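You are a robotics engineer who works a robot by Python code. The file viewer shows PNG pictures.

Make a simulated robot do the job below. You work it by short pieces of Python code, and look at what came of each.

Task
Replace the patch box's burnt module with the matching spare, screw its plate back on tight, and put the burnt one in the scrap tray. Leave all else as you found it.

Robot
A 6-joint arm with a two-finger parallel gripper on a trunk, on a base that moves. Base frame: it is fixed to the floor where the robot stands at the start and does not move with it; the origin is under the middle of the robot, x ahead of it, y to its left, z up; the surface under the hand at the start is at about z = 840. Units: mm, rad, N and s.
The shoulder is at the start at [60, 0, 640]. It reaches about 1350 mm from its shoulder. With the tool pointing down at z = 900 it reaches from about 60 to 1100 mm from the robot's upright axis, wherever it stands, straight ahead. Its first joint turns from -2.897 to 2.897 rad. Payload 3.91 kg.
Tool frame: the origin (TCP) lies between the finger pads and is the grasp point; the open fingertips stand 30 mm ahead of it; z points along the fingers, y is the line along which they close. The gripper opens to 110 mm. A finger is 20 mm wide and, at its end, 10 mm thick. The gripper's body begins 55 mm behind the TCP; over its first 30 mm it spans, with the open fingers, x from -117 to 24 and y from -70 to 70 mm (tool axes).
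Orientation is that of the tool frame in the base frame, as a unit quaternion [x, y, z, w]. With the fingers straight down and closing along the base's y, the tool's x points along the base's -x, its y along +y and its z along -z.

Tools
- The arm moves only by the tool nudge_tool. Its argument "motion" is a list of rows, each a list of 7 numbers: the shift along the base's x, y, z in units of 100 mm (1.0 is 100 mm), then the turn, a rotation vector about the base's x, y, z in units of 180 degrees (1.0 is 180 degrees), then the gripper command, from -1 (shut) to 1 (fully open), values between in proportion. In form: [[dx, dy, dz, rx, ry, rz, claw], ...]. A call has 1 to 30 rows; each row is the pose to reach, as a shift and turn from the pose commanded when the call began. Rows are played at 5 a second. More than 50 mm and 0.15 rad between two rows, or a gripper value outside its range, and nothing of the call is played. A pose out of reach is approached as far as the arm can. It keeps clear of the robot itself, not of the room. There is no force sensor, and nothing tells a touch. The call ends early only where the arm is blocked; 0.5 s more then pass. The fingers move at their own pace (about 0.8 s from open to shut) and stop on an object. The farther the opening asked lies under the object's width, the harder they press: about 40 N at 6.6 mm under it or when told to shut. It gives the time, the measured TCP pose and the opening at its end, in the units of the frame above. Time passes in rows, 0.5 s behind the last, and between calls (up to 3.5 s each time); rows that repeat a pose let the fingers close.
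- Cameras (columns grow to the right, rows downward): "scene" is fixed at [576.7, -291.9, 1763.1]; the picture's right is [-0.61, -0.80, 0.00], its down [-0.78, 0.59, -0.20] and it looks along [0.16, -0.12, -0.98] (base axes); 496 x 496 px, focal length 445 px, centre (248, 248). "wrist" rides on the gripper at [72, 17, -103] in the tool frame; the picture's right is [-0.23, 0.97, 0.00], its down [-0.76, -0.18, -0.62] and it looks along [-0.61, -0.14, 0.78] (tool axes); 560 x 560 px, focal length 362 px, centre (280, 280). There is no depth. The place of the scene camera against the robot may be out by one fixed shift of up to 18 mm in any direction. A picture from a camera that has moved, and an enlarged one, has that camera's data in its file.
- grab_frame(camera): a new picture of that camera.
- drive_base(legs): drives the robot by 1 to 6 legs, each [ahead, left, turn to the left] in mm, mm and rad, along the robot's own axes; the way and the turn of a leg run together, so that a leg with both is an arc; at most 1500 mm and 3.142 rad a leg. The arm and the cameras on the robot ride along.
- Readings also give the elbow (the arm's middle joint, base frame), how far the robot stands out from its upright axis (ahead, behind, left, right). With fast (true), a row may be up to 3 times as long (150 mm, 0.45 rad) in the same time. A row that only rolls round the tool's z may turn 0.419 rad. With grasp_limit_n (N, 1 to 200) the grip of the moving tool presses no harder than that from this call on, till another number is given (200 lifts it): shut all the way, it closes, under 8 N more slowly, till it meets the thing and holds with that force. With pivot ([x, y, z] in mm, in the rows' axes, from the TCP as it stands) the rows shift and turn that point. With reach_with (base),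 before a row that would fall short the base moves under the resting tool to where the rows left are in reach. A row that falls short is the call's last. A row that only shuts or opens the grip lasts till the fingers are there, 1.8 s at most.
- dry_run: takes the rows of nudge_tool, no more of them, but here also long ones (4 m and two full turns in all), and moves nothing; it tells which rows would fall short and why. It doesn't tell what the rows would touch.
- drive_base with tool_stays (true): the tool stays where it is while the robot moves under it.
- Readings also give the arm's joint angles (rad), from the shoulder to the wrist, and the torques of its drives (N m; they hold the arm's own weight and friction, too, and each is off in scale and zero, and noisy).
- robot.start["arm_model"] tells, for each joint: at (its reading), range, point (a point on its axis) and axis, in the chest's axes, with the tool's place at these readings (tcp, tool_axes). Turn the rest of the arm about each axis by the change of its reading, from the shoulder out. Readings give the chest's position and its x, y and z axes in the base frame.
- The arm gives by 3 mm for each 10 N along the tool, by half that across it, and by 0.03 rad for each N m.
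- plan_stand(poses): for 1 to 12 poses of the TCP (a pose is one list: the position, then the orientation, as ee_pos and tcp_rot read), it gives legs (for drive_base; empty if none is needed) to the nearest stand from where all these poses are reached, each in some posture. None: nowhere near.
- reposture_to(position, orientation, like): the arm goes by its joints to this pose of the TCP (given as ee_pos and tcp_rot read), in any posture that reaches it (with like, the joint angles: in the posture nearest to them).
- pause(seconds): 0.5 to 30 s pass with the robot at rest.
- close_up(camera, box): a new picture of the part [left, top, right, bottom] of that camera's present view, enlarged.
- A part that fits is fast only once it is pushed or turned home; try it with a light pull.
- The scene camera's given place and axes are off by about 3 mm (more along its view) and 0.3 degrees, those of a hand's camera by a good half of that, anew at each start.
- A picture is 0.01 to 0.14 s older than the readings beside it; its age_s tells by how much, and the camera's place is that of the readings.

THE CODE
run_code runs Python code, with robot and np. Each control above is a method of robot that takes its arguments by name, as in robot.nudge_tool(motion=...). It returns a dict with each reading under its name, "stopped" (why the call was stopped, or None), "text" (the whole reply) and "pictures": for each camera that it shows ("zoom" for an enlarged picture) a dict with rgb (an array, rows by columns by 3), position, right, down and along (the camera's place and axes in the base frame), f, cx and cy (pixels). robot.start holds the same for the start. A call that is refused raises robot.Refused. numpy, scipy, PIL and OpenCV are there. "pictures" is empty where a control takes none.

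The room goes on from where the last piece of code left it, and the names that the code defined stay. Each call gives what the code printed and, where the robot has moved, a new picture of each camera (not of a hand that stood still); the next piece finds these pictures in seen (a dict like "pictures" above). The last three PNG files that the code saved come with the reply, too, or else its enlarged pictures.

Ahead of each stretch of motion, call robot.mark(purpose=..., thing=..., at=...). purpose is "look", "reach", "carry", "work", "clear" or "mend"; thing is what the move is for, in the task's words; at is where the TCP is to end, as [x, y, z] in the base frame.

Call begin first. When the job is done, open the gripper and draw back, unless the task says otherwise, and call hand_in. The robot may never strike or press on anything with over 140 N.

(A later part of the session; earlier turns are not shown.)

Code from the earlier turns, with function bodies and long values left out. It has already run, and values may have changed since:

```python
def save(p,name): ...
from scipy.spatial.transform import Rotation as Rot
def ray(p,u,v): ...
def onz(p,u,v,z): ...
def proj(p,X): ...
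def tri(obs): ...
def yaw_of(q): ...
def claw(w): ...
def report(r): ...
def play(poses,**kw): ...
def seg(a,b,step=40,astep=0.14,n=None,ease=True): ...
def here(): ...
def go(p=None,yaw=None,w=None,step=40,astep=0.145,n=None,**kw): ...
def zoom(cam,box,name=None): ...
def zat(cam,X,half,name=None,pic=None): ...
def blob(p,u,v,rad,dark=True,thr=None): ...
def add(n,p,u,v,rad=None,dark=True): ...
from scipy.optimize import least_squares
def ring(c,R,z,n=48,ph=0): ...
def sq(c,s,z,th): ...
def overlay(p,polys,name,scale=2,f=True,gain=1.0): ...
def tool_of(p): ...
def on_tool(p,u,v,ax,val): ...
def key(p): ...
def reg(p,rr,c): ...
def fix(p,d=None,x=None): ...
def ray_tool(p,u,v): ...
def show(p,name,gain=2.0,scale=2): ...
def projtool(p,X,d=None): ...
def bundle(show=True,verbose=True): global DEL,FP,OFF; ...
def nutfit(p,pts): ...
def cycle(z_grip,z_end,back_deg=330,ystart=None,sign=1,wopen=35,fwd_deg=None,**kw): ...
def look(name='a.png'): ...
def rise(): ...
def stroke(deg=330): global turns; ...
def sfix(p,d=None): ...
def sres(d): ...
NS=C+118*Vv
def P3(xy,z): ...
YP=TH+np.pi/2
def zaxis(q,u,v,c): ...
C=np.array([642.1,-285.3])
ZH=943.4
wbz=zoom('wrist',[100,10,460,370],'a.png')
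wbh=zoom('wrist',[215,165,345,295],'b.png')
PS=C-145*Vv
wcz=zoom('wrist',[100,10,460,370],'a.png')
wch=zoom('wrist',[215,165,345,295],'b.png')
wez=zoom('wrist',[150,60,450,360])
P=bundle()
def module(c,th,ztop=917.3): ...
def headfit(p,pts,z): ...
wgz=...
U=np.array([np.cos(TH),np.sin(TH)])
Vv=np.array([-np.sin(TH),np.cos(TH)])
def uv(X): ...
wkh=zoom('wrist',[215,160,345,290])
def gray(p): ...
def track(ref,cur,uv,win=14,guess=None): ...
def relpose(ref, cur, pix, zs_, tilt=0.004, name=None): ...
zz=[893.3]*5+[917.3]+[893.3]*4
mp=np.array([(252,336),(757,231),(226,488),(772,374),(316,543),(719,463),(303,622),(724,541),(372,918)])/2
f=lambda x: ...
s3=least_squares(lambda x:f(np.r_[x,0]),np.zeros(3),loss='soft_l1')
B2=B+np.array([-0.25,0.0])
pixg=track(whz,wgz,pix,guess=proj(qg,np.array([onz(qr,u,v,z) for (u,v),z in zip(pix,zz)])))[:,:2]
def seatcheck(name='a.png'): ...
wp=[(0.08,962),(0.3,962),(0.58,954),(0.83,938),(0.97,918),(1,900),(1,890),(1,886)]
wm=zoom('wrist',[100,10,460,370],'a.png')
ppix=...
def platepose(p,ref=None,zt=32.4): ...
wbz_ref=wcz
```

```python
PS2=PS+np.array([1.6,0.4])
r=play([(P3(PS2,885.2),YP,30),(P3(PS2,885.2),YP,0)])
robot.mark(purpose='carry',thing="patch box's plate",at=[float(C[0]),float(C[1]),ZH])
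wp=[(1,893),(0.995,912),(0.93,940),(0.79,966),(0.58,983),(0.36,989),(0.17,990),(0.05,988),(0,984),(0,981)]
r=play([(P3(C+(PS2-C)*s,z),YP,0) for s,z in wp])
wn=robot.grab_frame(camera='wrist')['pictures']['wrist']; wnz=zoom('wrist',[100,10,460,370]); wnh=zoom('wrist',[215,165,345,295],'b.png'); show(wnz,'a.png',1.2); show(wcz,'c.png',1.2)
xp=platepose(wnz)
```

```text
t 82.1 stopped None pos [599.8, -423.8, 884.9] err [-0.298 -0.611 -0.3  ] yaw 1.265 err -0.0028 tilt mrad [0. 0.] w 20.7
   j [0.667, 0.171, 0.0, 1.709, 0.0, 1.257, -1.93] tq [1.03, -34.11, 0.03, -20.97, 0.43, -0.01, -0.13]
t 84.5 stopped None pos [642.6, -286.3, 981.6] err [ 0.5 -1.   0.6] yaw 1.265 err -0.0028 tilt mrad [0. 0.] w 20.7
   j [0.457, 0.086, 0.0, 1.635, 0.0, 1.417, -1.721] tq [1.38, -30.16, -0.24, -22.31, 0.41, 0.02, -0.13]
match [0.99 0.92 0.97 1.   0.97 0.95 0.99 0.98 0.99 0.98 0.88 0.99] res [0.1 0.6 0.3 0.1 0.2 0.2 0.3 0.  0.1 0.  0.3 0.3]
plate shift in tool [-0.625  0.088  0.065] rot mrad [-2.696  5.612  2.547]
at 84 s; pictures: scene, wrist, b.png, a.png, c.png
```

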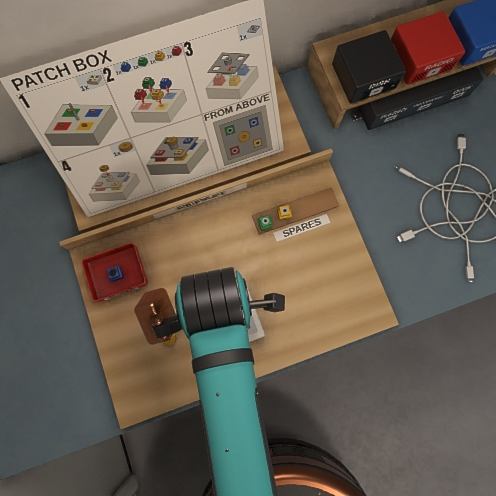

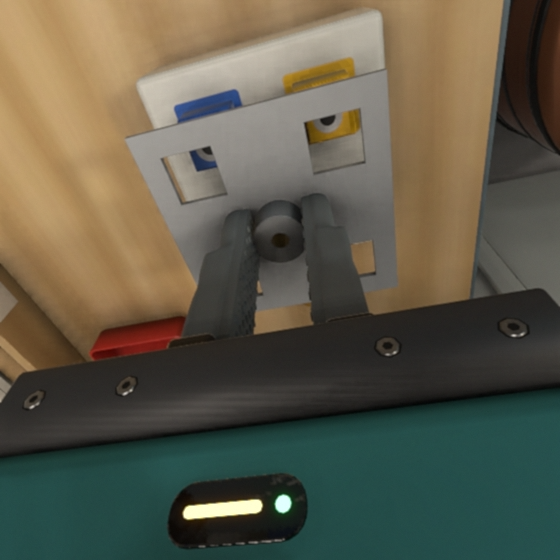

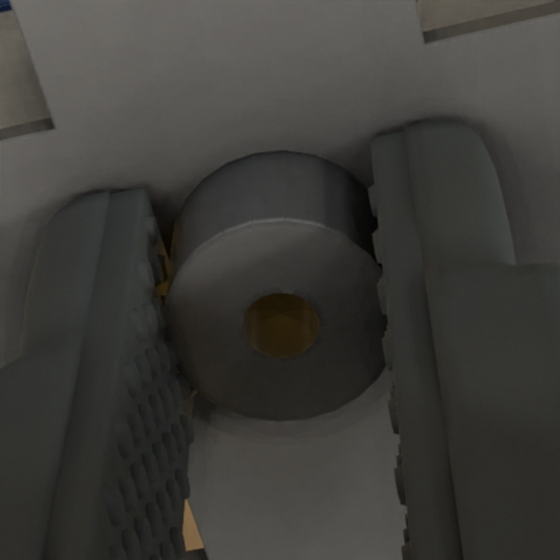

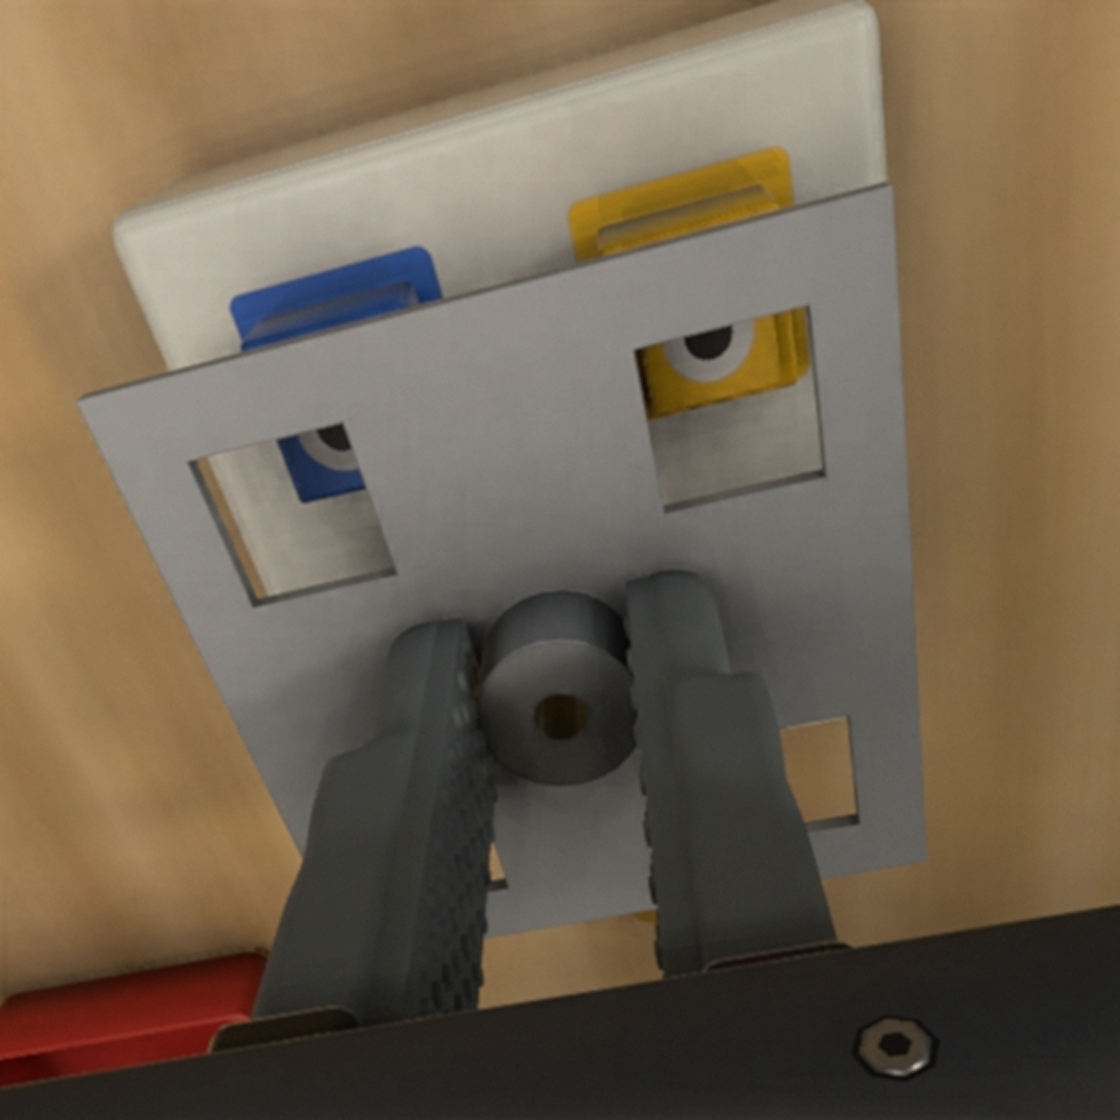

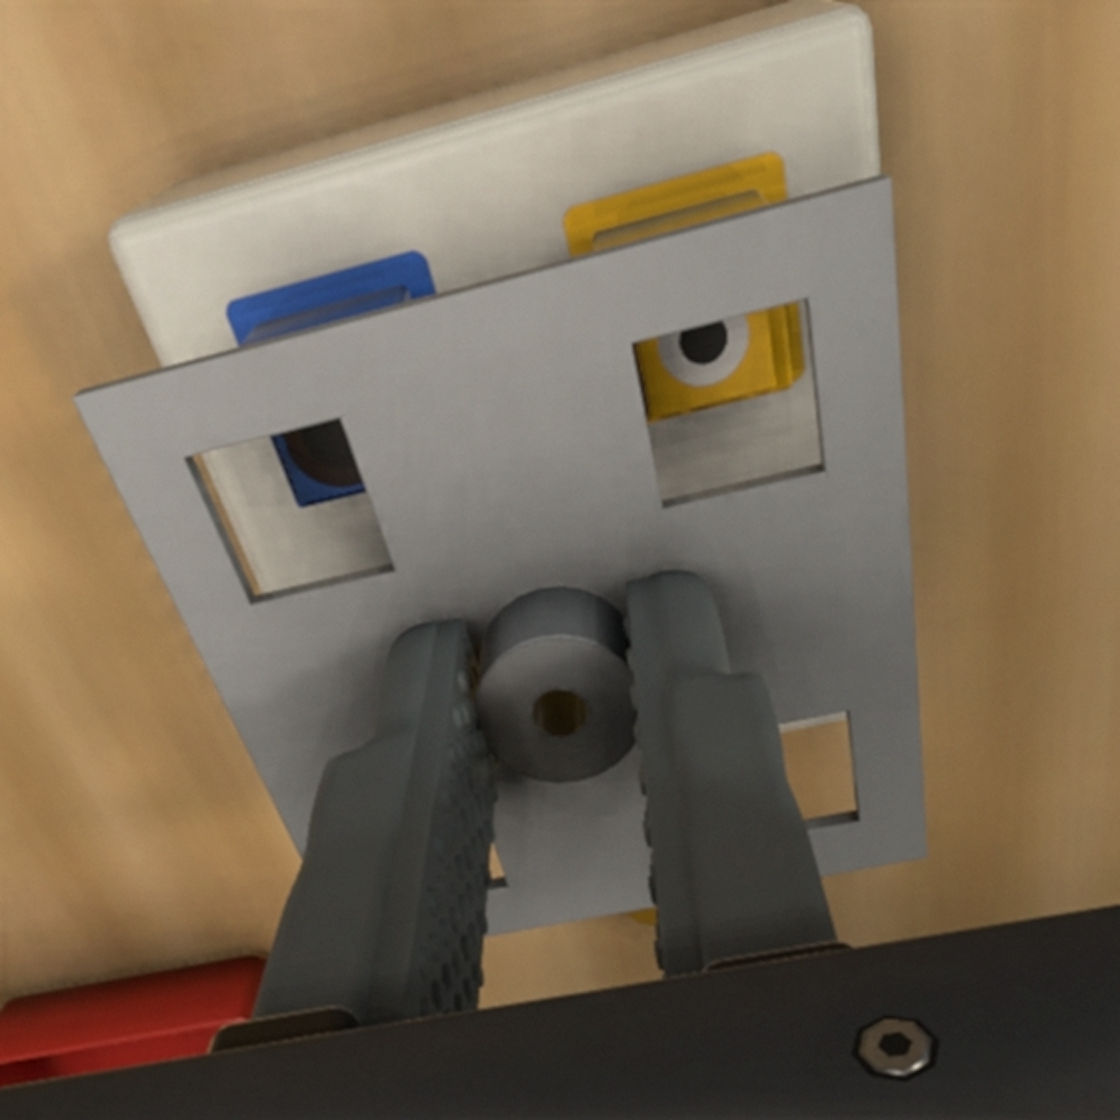

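```python
cpix=np.array([(112,232),(229,304),(419,253),(566,213),(776,155),(255,958),(790,385)])/2; cz=[893.3]*5+[852,909]
qc_,qn=relpose(wcz,wnz,cpix[:6],cz[:6],tilt=0.002)
# absolute pose of a picture from model points of the box
def boxpt(a,b,z): return P3(Cb+a*U+b*Vv,z)
Cb=((P['g']+P['y'])/2)[:2]; print(Cb,P['stud'])
qe=fix(wez)
# patch corners as seen in the bundled view wez
ep=np.array([(347,381),(591,323),(770,277),(1041,212)])/2
Xp=np.array([onz(qe,u,v,893.5) for u,v in ep]); print([uv(x) for x in Xp])
def abspose(p,X,uvs,tilt=0.002):
    f=lambda x:np.r_[((proj(fix(p,x=x),X)-uvs)/0.4).ravel(),x[3:]/tilt,x[:3]/1.0]
    s=least_squares(f,np.zeros(6),x_scale=[1,1,1,.003,.003,.003]); print('res',(s.fun[:-6]*.4).round(1)); return fix(p,x=s.x)
hole=on_tool(wch,280.5,319.5,2,18.4); print('hole in tool (ref grip)',hole)
hole2=on_tool(wnh,282,325,2,18.4); print('hole in tool (now)',hole2)
stud_b=on_tool(wbh,276,418,2,1.9); print('stud tip in tool at seated grip',stud_b)
for nm,p,h in (('ref',wcz,hole),('now',wnz,hole2)):
    uvs=track(wez,p,ep,win=9,guess=proj(fix(p),Xp)); print(uvs[:,2].round(2))
    q=abspose(p,Xp,uvs[:,:2]); H=q['t']+q['Rt']@np.array([h[0],h[1],34.4]); print(nm,'tool',q['t'],'stud-hole',P['stud']-H)
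```

```text
match [1.   1.   1.   1.   1.   0.99] res px [0.21 0.03 0.02 0.06 0.14 0.46]
dt [ 0.73  -0.034  0.119] drot mrad [ 2.562 -1.789  0.79 ]
[ 642.407 -285.361] [ 642.29  -285.224  941.851]
[array([ 44.813, -44.61 , 893.5  ]), array([ 12.076, -44.526, 893.5  ]), array([-10.949, -44.89 , 893.5  ]), array([-44.137, -44.863, 893.5  ])]
hole in tool (ref grip) [-0.842 -0.139 18.4  ]
hole in tool (now) [-1.463 -0.141 18.4  ]
stud tip in tool at seated grip [-0.355 -0.428  1.9  ]
[0.99 0.99 0.99 0.99]
res [-0.2  0.2  0.2 -0.5  0.1  0.5 -0.1 -0.2]
ref tool [ 642.513 -286.099  982.762] stud-hole [-0.465  0.152 -6.508]
[0.99 0.99 0.99 0.99]
res [-0.4  0.4  0.2 -0.4  0.1  0.4  0.1 -0.3]
now tool [ 643.278 -285.97   982.394] stud-hole [-1.51  -0.606 -6.145]
at 84 s; pictures: none, as the robot has not moved
```

```python
C2=np.array([641.1,-286.05]); C3=np.array([641.7,-286.2])
r=play([(P3(C2,980),YP,0),(P3(C2,977),YP,0),(P3(C2,973),YP,0),(P3(C2,967),YP,0),(P3(C3,960),YP,0),(P3(C3,954),YP,0)])
wo=zoom('wrist',[100,10,460,370]); show(wo,'a.png',1.2); woh=zoom('wrist',[215,165,345,295],'b.png')
xp=platepose(wo)
```

```text
t 86.1 stopped None pos [642.1, -287.9, 955.1] err [ 0.4 -1.7  1.1] yaw 1.265 err -0.0012 tilt mrad [ 2.795 -0.432] w 20.7
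   j [0.459, 0.091, 0.0, 1.679, 0.0, 1.37, -1.723] tq [1.58, -29.79, -0.21, -22.05, 0.33, -0.27, -0.13]
match [0.98 0.27 0.92 0.95 0.93 0.86 0.9  0.7  0.84 0.95 0.32 0.86] res [ 0.5 22.7  0.4  0.5  0.5  3.5  0.6  4.   2.2  0.2 12.4  0.1]
plate shift in tool [-0.517  0.074 -0.091] rot mrad [-3.481  1.465  1.649]
at 86 s; pictures: scene, wrist, a.png, b.png
```

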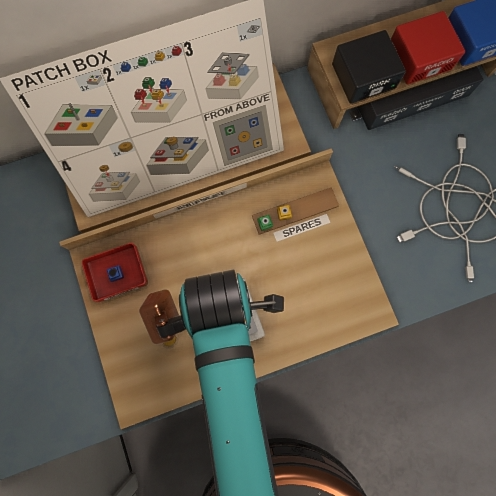

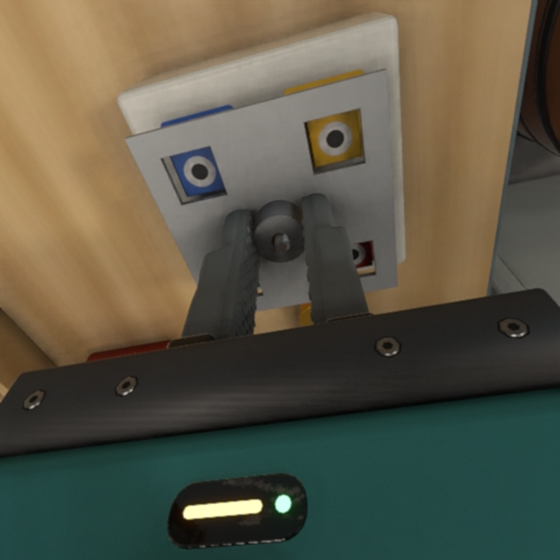

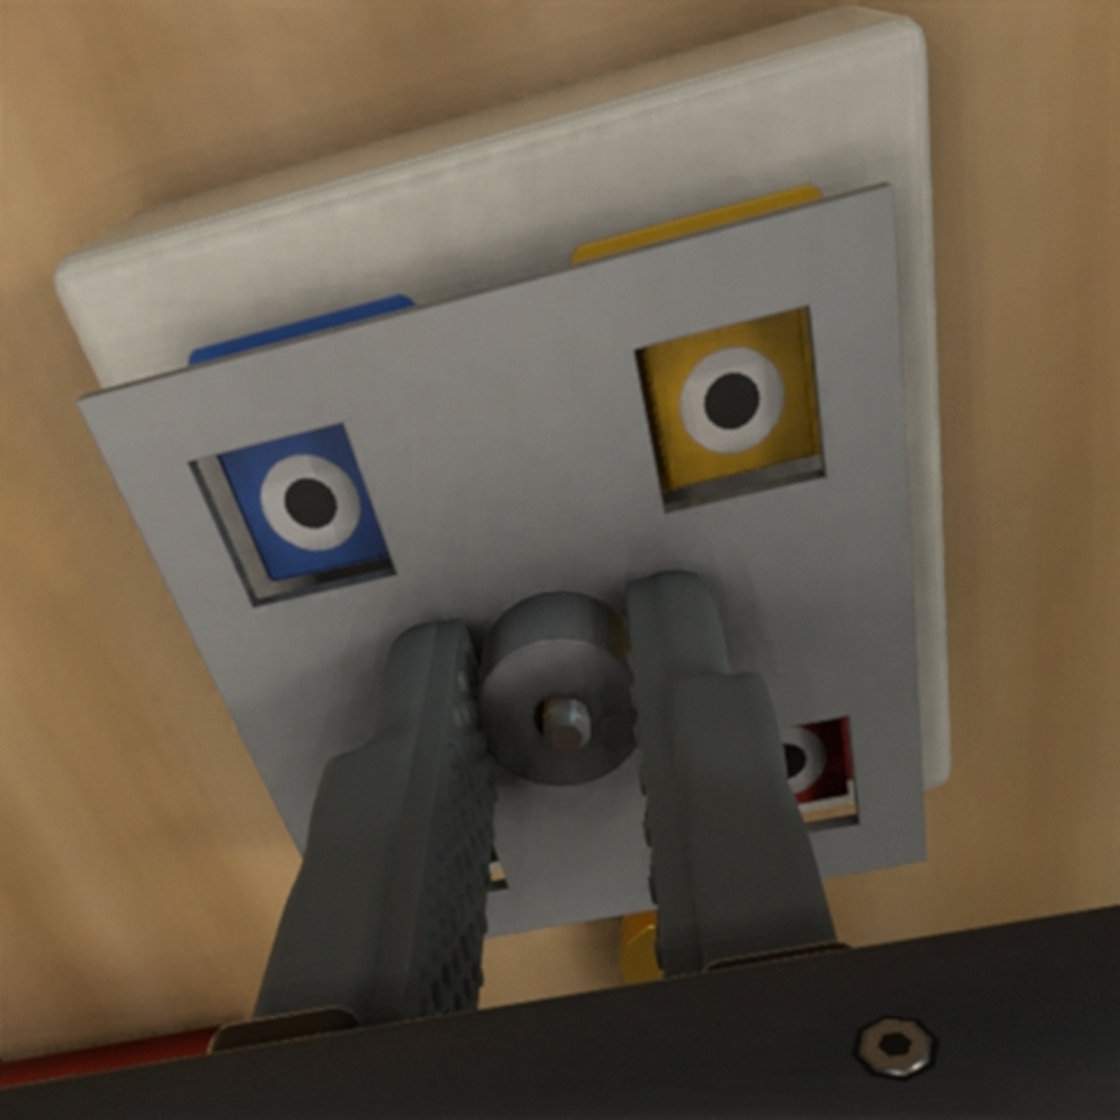

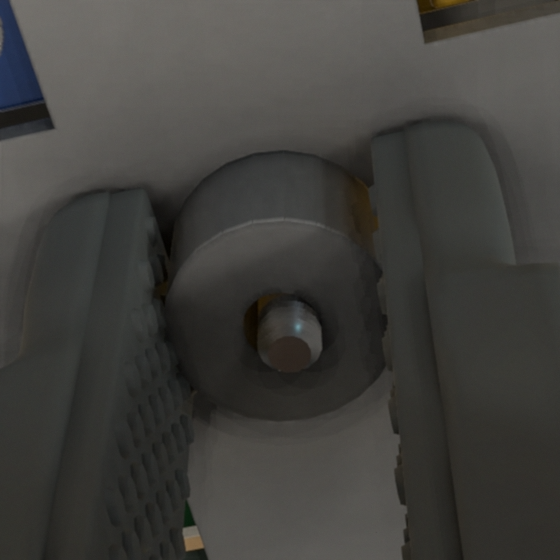

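```python
C4=C3+np.array([-0.55,0.4])
r=play([(P3(C4,z),YP,0) for z in (951.5,949,946.5,944,941.8)])
wp_=zoom('wrist',[100,10,460,370]); show(wp_,'a.png',1.2); wph=zoom('wrist',[215,165,345,295],'b.png'); show(wbz,'c.png',1.2)
bp=np.array([(8,146),(466,10),(367,211),(481,404),(411,238),(332,256),(121,305)],float)
a_,b_=relpose(wbz,wp_,bp[[0,2,3]],[893.3,917.3,893.3],tilt=0.002)
```

```text
t 87.5 stopped None pos [641.0, -286.8, 943.0] err [-0.15 -1.    1.2 ] yaw 1.265 err -0.0012 tilt mrad [ 2.795 -0.432] w 20.7
   j [0.459, 0.093, 0.0, 1.7, 0.0, 1.346, -1.723] tq [1.57, -28.77, -0.19, -21.15, 0.16, 0.0, -0.04]
Traceback (most recent call last):
  File "code56", line 6, in <module>
    a_,b_=relpose(wbz,wp_,bp[[0,2,3]],[893.3,917.3,893.3],tilt=0.002)
          ~~~~~~~^^^^^^^^^^^^^^^^^^^^^^^^^^^^^^^^^^^^^^^^^^^^^^^^^^^^
  File "code47", line 18, in relpose
    tr=track(ref,cur,np.array(pix,float),guess=proj(fix(cur),X))
  File "code47", line 9, in track
    t=cv2.resize(t,None,fx=4,fy=4,interpolation=cv2.INTER_CUBIC); im=cv2.resize(im,None,fx=4,fy=4,interpolation=cv2.INTER_CUBIC)
cv2.error: OpenCV(4.12.0) /io/opencv/modules/imgproc/src/resize.cpp:4208: error: (-215:Assertion failed) !ssize.empty() in function 'resize'
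at 88 s; pictures: scene, wrist, a.png, b.png, c.png
```

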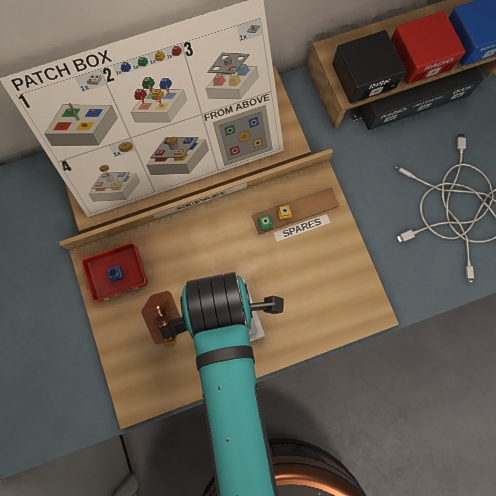

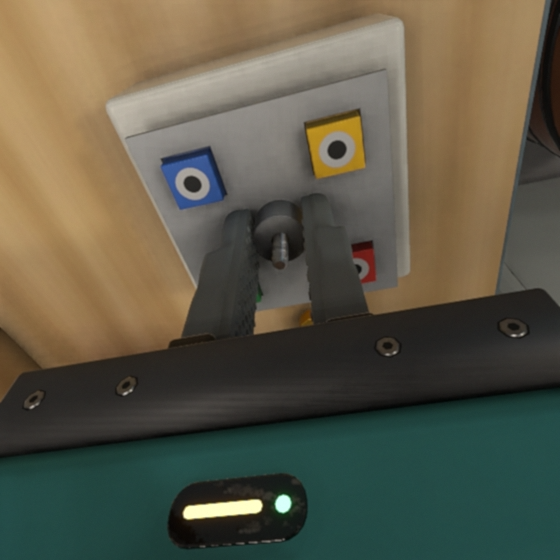

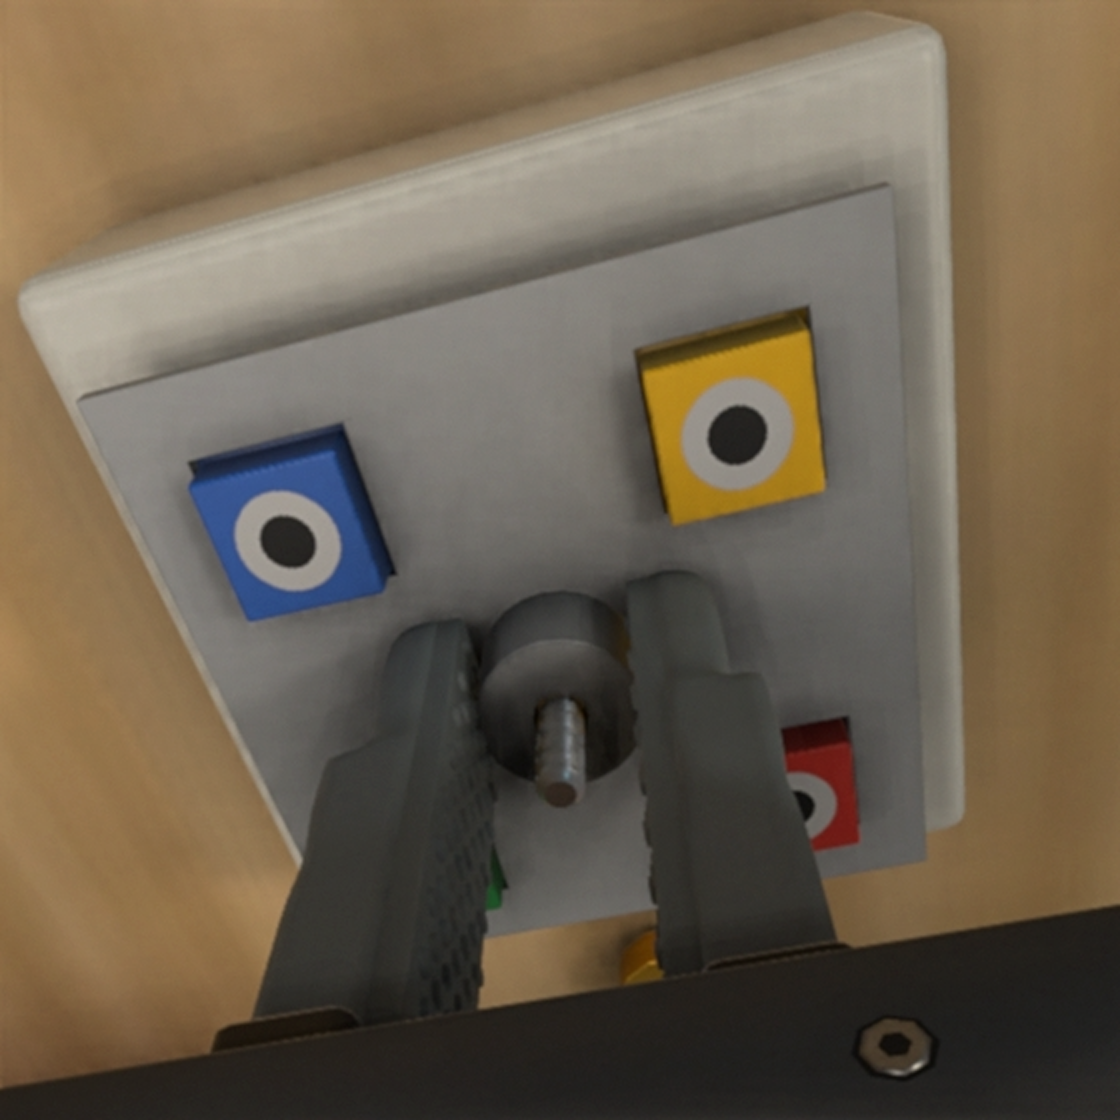

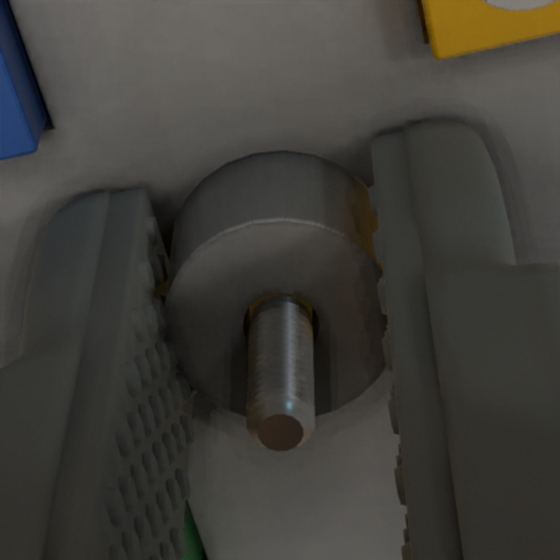

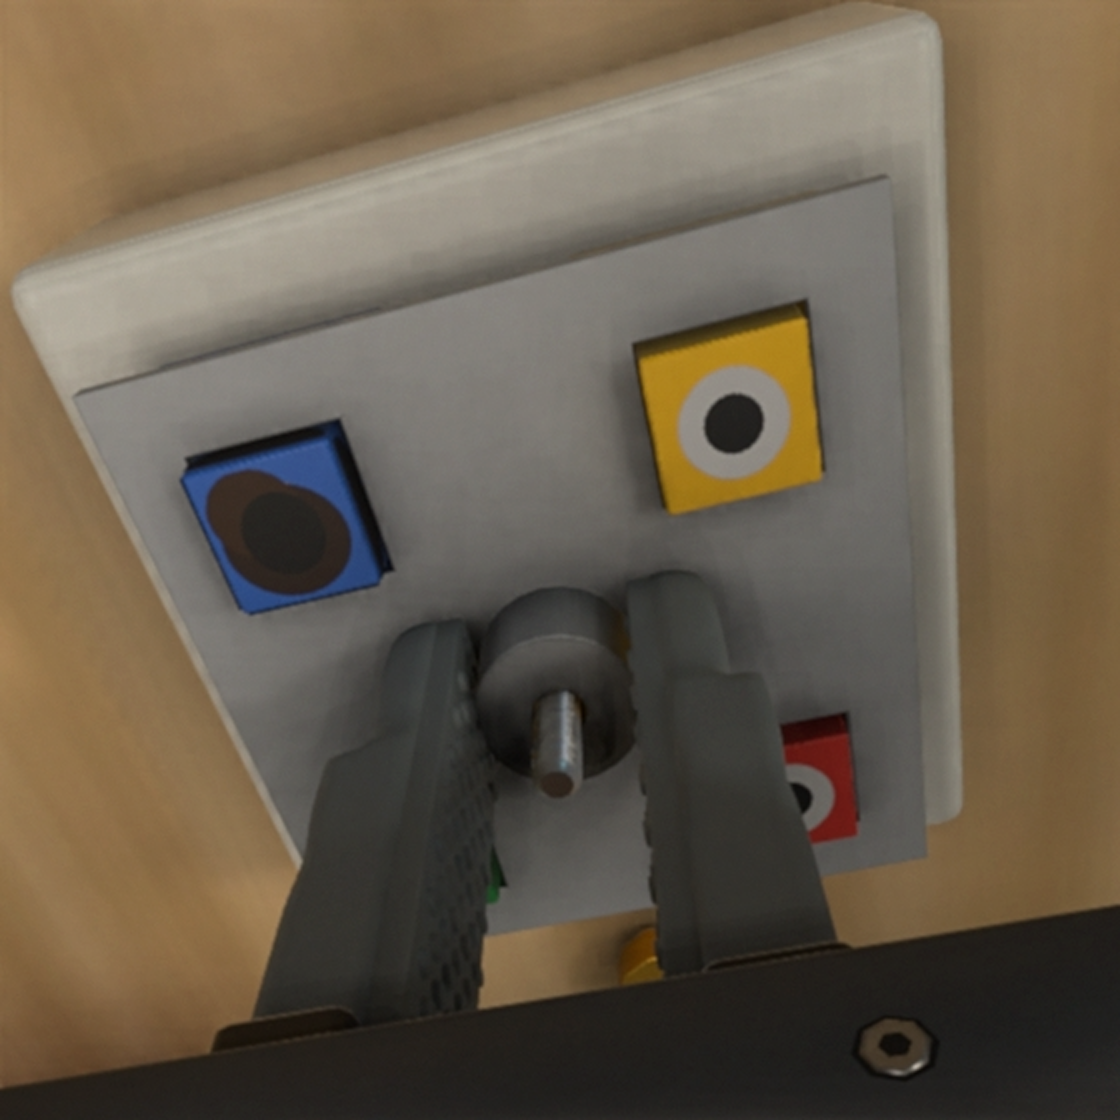

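```python
YN=np.radians(137.6); NS2=NS+np.array([-0.3,0.6])
robot.mark(purpose='clear',thing="patch box's plate",at=[float(C4[0]),float(C4[1]),976.0])
r=play([(P3(C4,942.6),YP,0),(P3(C4,942.6),YP,36),(P3(C4,956),YP,37),(P3(C4,976),YP,38)])
robot.mark(purpose='reach',thing="patch box's thumb nut",at=[float(NS2[0]),float(NS2[1]),884.0])
wp=[(0.06,983),(0.2,986),(0.36,985),(0.53,980),(0.69,971),(0.83,958),(0.93,942),(0.99,922),(1,904)]
rows=[(P3(C4+(NS2-C4)*s,z),YP+(YN-YP)*min(1,(i+1)/8),40) for i,(s,z) in enumerate(wp)]+[(P3(NS2,891),YN,40),(P3(NS2,885),YN,40)]
r=play(rows)
wq=look('a.png')
```

```text
t 89.2 stopped None pos [641.1, -287.0, 975.7] err [-0.05 -1.2  -0.3 ] yaw 1.265 err 0.0016 tilt mrad [ 5.163 -3.652] w 37.6
   j [0.461, 0.087, 0.0, 1.644, 0.002, 1.41, -1.724] tq [1.11, -30.23, -0.2, -21.87, 0.24, 0.05, -0.04]
t 91.9 stopped None pos [677.0, -173.1, 884.8] err [-0.383 -1.139 -0.2  ] yaw 2.402 err 0.0009 tilt mrad [0.723 1.866] w 39.4
   j [0.272, 0.098, 0.0, 1.799, -0.002, 1.239, -2.676] tq [1.17, -30.17, -0.27, -21.66, 0.32, 0.08, -0.05]
at 92 s; pictures: scene, wrist, a.png
```

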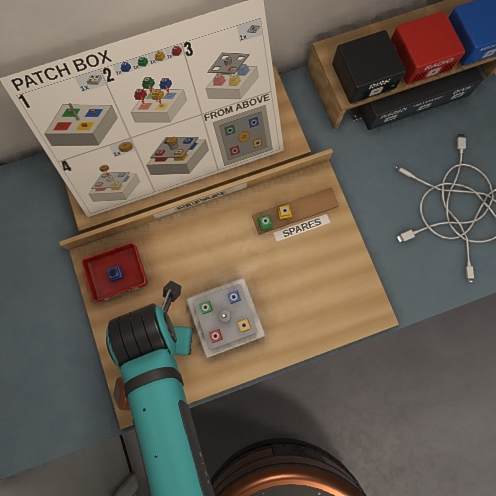

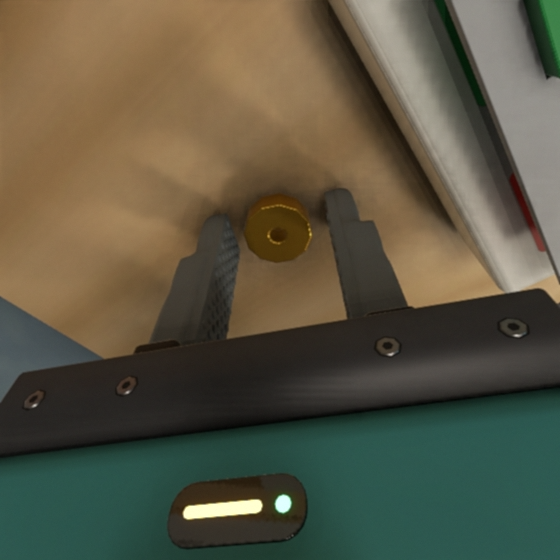

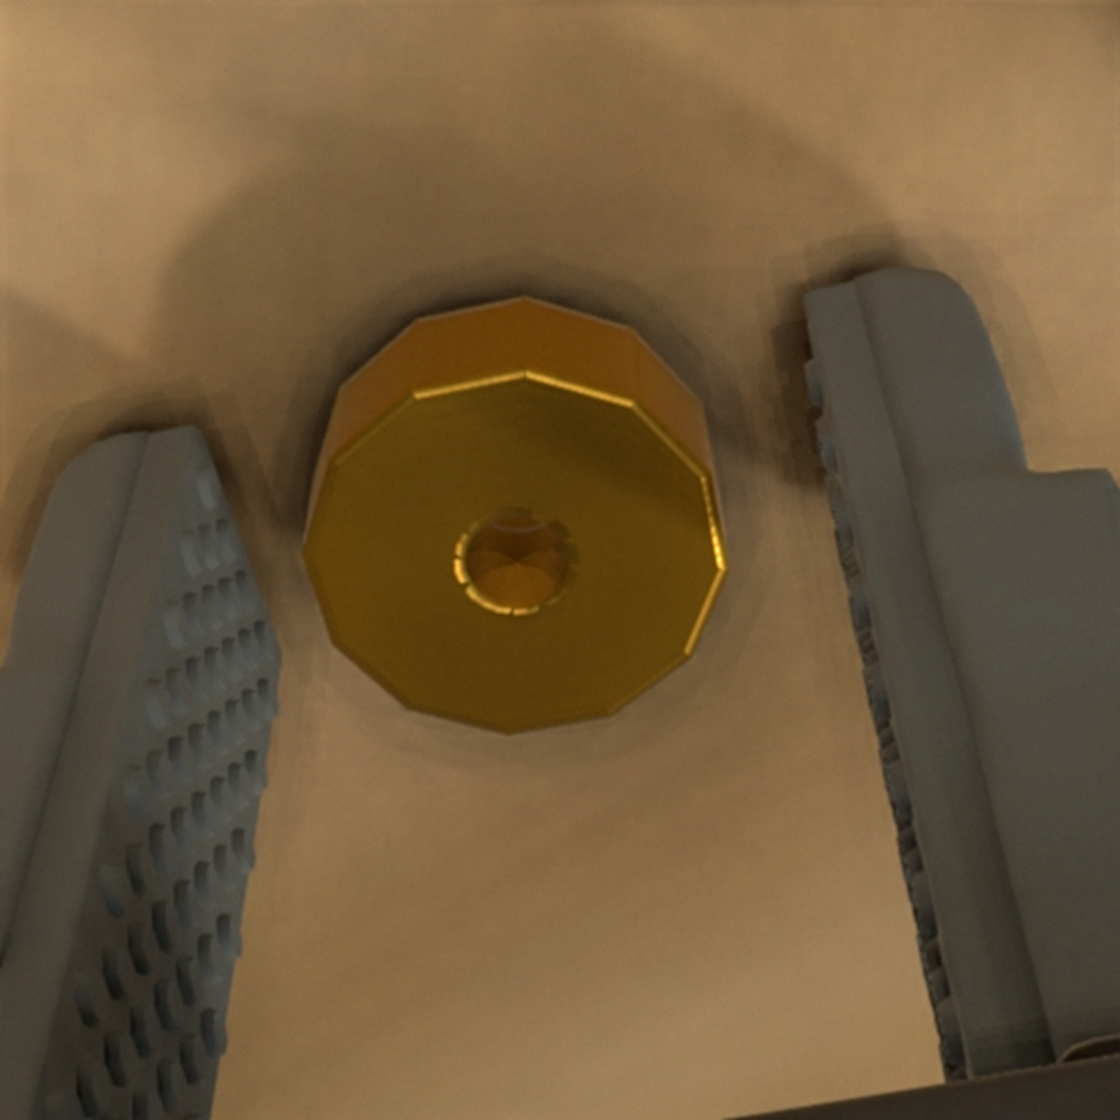

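```python
NS3=NS2+np.array([0.0,1.0]); C=np.array([642.0,-285.1]); Y1=np.radians(143.6)
r=play([(P3(NS3,884.3),YN,34),(P3(NS3,884.3),YN,0)])
robot.mark(purpose='carry',thing="patch box's thumb nut",at=[float(C[0]),float(C[1]),964.0])
wp=[(1,892),(0.995,910),(0.96,935),(0.85,960),(0.65,978),(0.42,986),(0.2,987),(0.06,985),(0,981),(0,977)]
r=play([(P3(C+(NS3-C)*s,z),YN+(Y1-YN)*(1-s),0) for s,z in wp])
wr=robot.grab_frame(camera='wrist')['pictures']['wrist']; wrz=zoom('wrist',[110,10,430,330]); show(wrz,'a.png',1.3); wrh=zoom('wrist',[215,165,345,295]); show(wrh,'b.png',1.5)
```

```text
t 92.5 stopped None pos [676.6, -171.7, 885.3] err [-0.783 -0.739  1.   ] yaw 2.402 err 0.0009 tilt mrad [0.723 1.866] w 26.9
   j [0.271, 0.098, 0.0, 1.801, 0.0, 1.241, -2.674] tq [0.69, -29.04, -0.16, -21.1, 0.33, 0.08, -0.06]
t 94.9 stopped None pos [642.0, -285.9, 977.4] err [ 0.  -0.8  0.4] yaw 2.506 err 0.0007 tilt mrad [2.524 1.276] w 26.9
   j [0.457, 0.086, 0.0, 1.644, -0.002, 1.41, -2.964] tq [0.73, -29.88, -0.31, -22.64, 0.2, 0.25, -0.06]
at 95 s; pictures: scene, wrist, a.png, b.png
```

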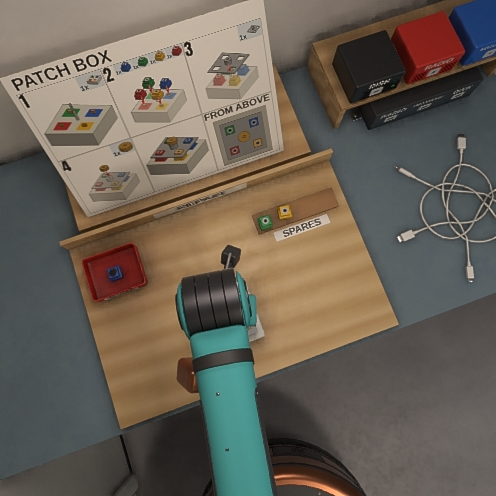

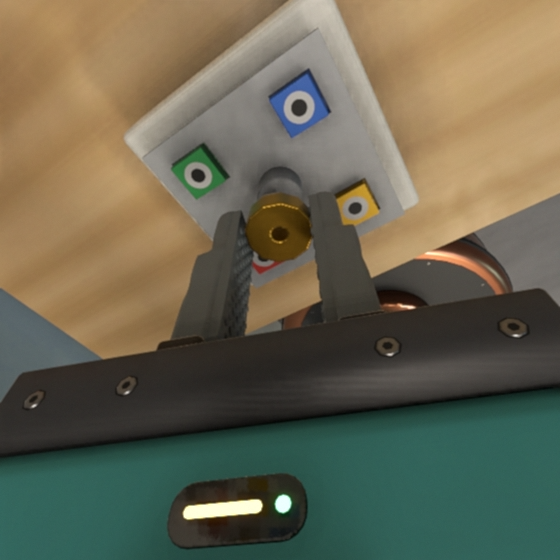

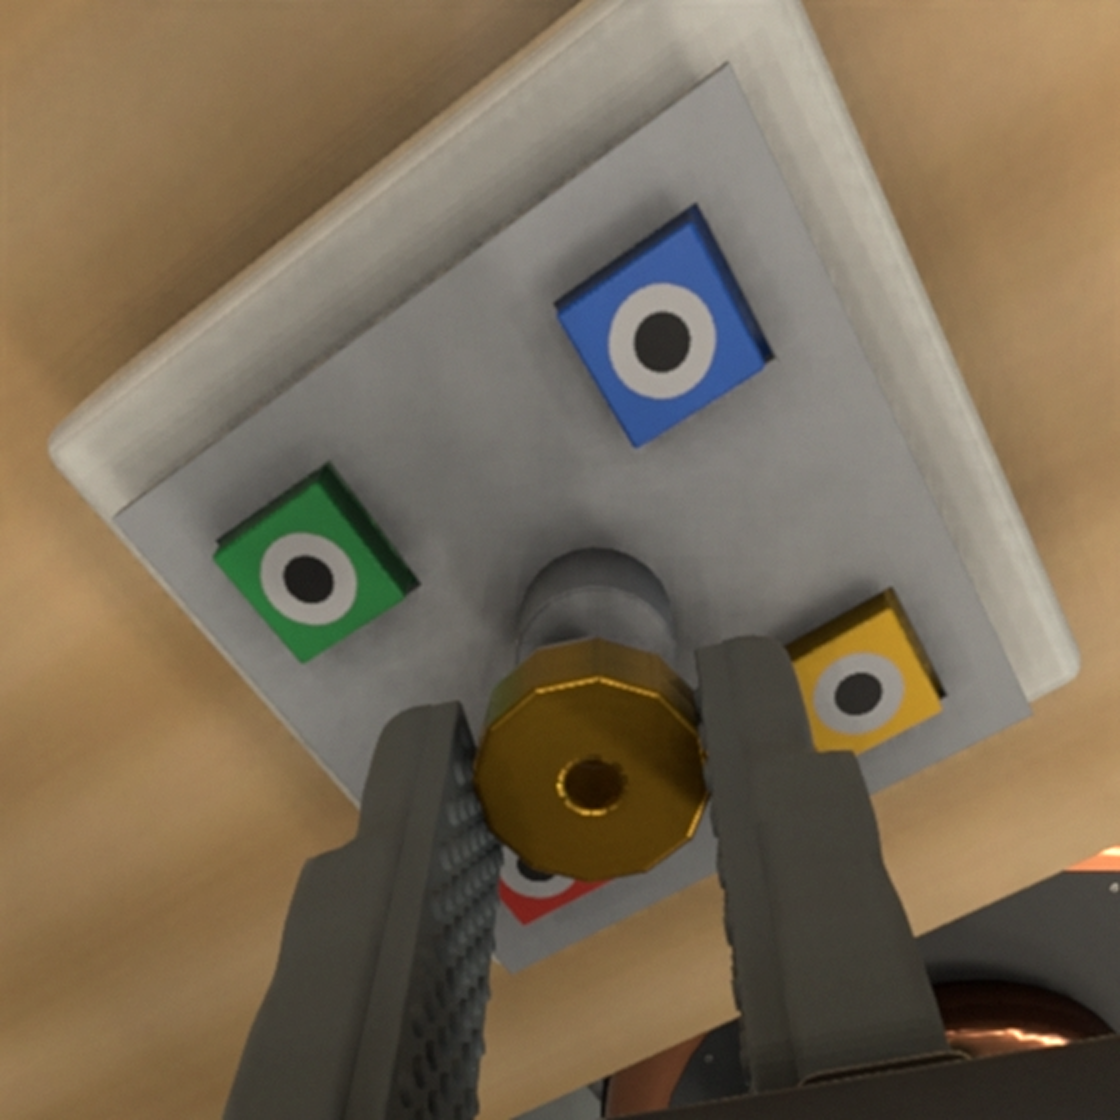

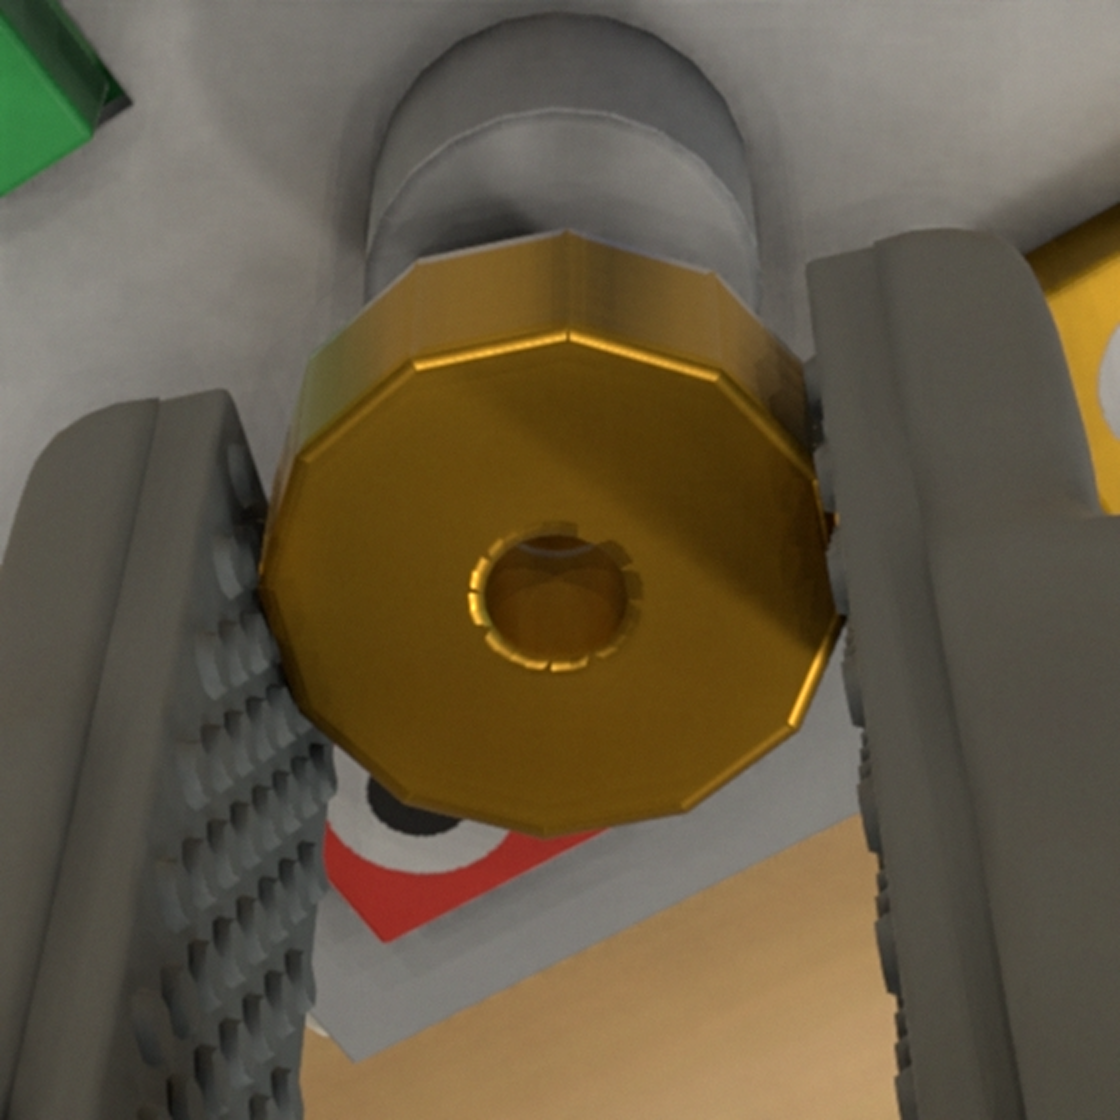

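```python
Pb=P['g']+P['y']-P['r']
Xd=np.array([P['g'],Pb,P['y']]); 
def dots(p,names=(0,1,2),X=Xd):
    uvs=proj(fix(p),X); return np.array([blob(p,*uvs[i],20) for i in names])
uvs=dots(wrz); print(uvs)
q=abspose(wrz,Xd,uvs)
pts=np.array([(569,329),(412,360),(299,458),(258,592),(298,714),(408,806),(547,838),(687,811),(798,728),(845,612),(721,372)])/2
for z in (20,20.5,21,21.5):
    X=np.array([on_tool(wrh,u,v,2,z) for u,v in pts])[:,:2]; s=least_squares(lambda x:np.linalg.norm(X-x[:2],axis=1)-x[2],[0,0,13.8]).x
    print(z,s,'stud-hole',P['stud']-(q['t']+q['Rt']@np.array([s[0],s[1],z+10])))
print(q['t'],q['Rt'][:2,2]*1000)
```

```text
[[154.39  289.794]
 [331.08  171.071]
 [429.071 347.094]]
res [-0.3 -0.1  0.3 -0.  -0.   0.1]
20 [ 0.434 -0.209 13.851] stud-hole [-0.178  0.383 -5.533]
20.5 [ 0.141 -0.28  13.906] stud-hole [ 0.017  0.152 -5.033]
21 [-0.152 -0.35  13.961] stud-hole [ 0.212 -0.078 -4.533]
21.5 [-0.445 -0.42  14.015] stud-hole [ 0.407 -0.309 -4.034]
[ 642.043 -285.531  977.385] [-1.625  0.414]
at 95 s; pictures: none, as the robot has not moved
```

```python
r=play([(P3(C,z),Y1,0) for z in (974,971,968,965,962.5)])
def nutheight(name='a.png'):
    p=zoom('wrist',[110,10,450,350]); h=zoom('wrist',[215,165,345,295]); show(h,name,1.5)
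    X=np.array([P['g'],Pb,P['y'],P['r']]); uvs=proj(fix(p),X); good=[];U_=[]
    for i in range(4):
        t=fix(p)['Rt'].T@(X[i]-fix(p)['t'])
        if t[0]>-12 or abs(t[1])>33:
            good.append(i);U_.append(blob(p,*uvs[i],20))
    q=abspose(p,X[good],np.array(U_)); print('used',good,'tool',q['t'],'stud in tool',q['Rt'].T@(P['stud']-q['t'])); return p,h,q
_=nutheight()
```

```text
t 96.1 stopped None pos [641.9, -285.9, 964.3] err [-0.1 -0.8  1.8] yaw 2.506 err 0.0007 tilt mrad [2.524 1.276] w 26.9
   j [0.456, 0.087, 0.0, 1.667, 0.0, 1.386, -2.964] tq [1.76, -28.52, -0.42, -22.43, 0.1, -0.15, -0.07]
res [-0.9 -0.6 -0.   1.2  1.  -1. ]
used [0, 1, 2] tool [ 641.726 -285.249  964.326] stud in tool [ 0.433 -0.352 22.473]
at 96 s; pictures: scene, wrist, a.png
```

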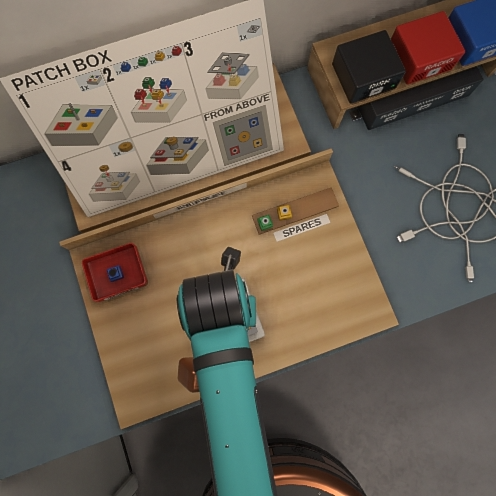

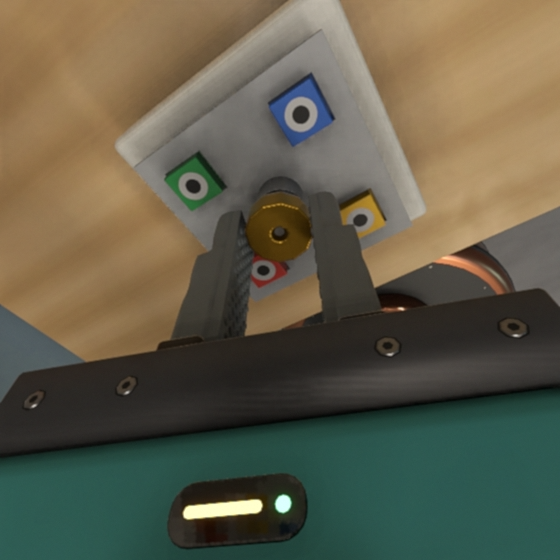

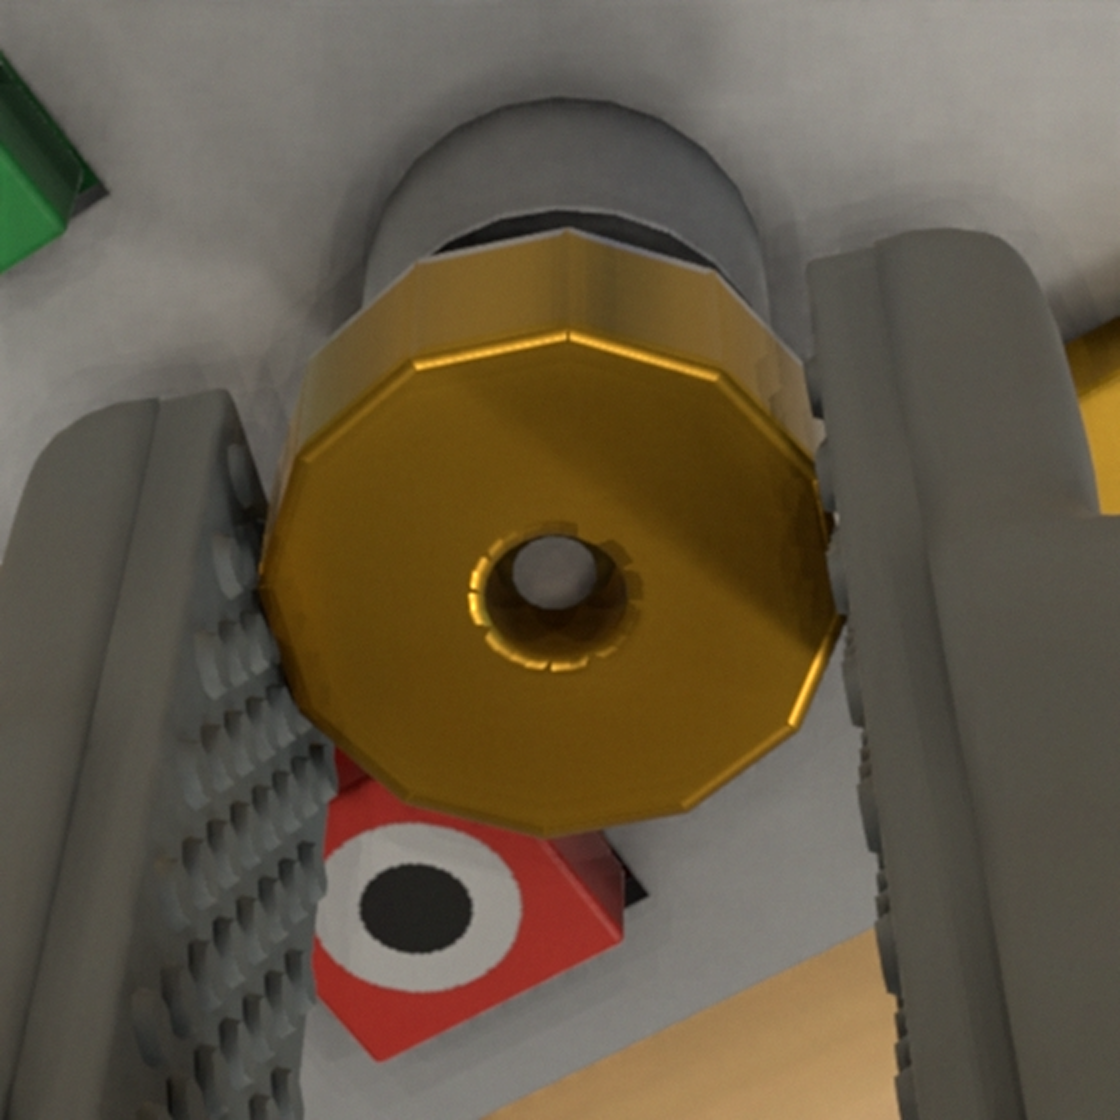

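```python
robot.mark(purpose='work',thing="patch box's thumb nut",at=[float(C[0]),float(C[1]),959.0])
YE=np.radians(-192)
a=(P3(C,962.0),Y1-0.1,0)
r=play([a]+seg(a,(P3(C,961.2),YE,0),40,0.41))
def tipdepth(h,hole,tip):
    c=on_tool(h,hole[0]/2,hole[1]/2,2,20.5); o,d=ray_tool(h,tip[0]/2,tip[1]/2); t=((c[:2]-o[:2])@d[:2])/(d[:2]@d[:2]); print('tip above nut top',20.5-(o+t*d)[2],'hole in tool',c)
tipdepth(_[1],(556,597),(554,572))
h1=zoom('wrist',[215,165,345,295]); show(h1,'a.png',1.5)
```

```text
t 99.9 stopped None pos [641.8, -285.1, 963.0] err [-0.2  0.   1.8] yaw -3.351 err 0.0011 tilt mrad [ 5.965 -0.623] w 26.9
   j [0.456, 0.089, 0.0, 1.667, -0.002, 1.388, 2.896] tq [1.76, -27.31, 0.12, -20.31, 0.24, -0.44, -0.04]
tip above nut top -2.2976666067326903 hole in tool [ 0.199 -0.138 20.5  ]
at 100 s; pictures: scene, wrist, a.png
```

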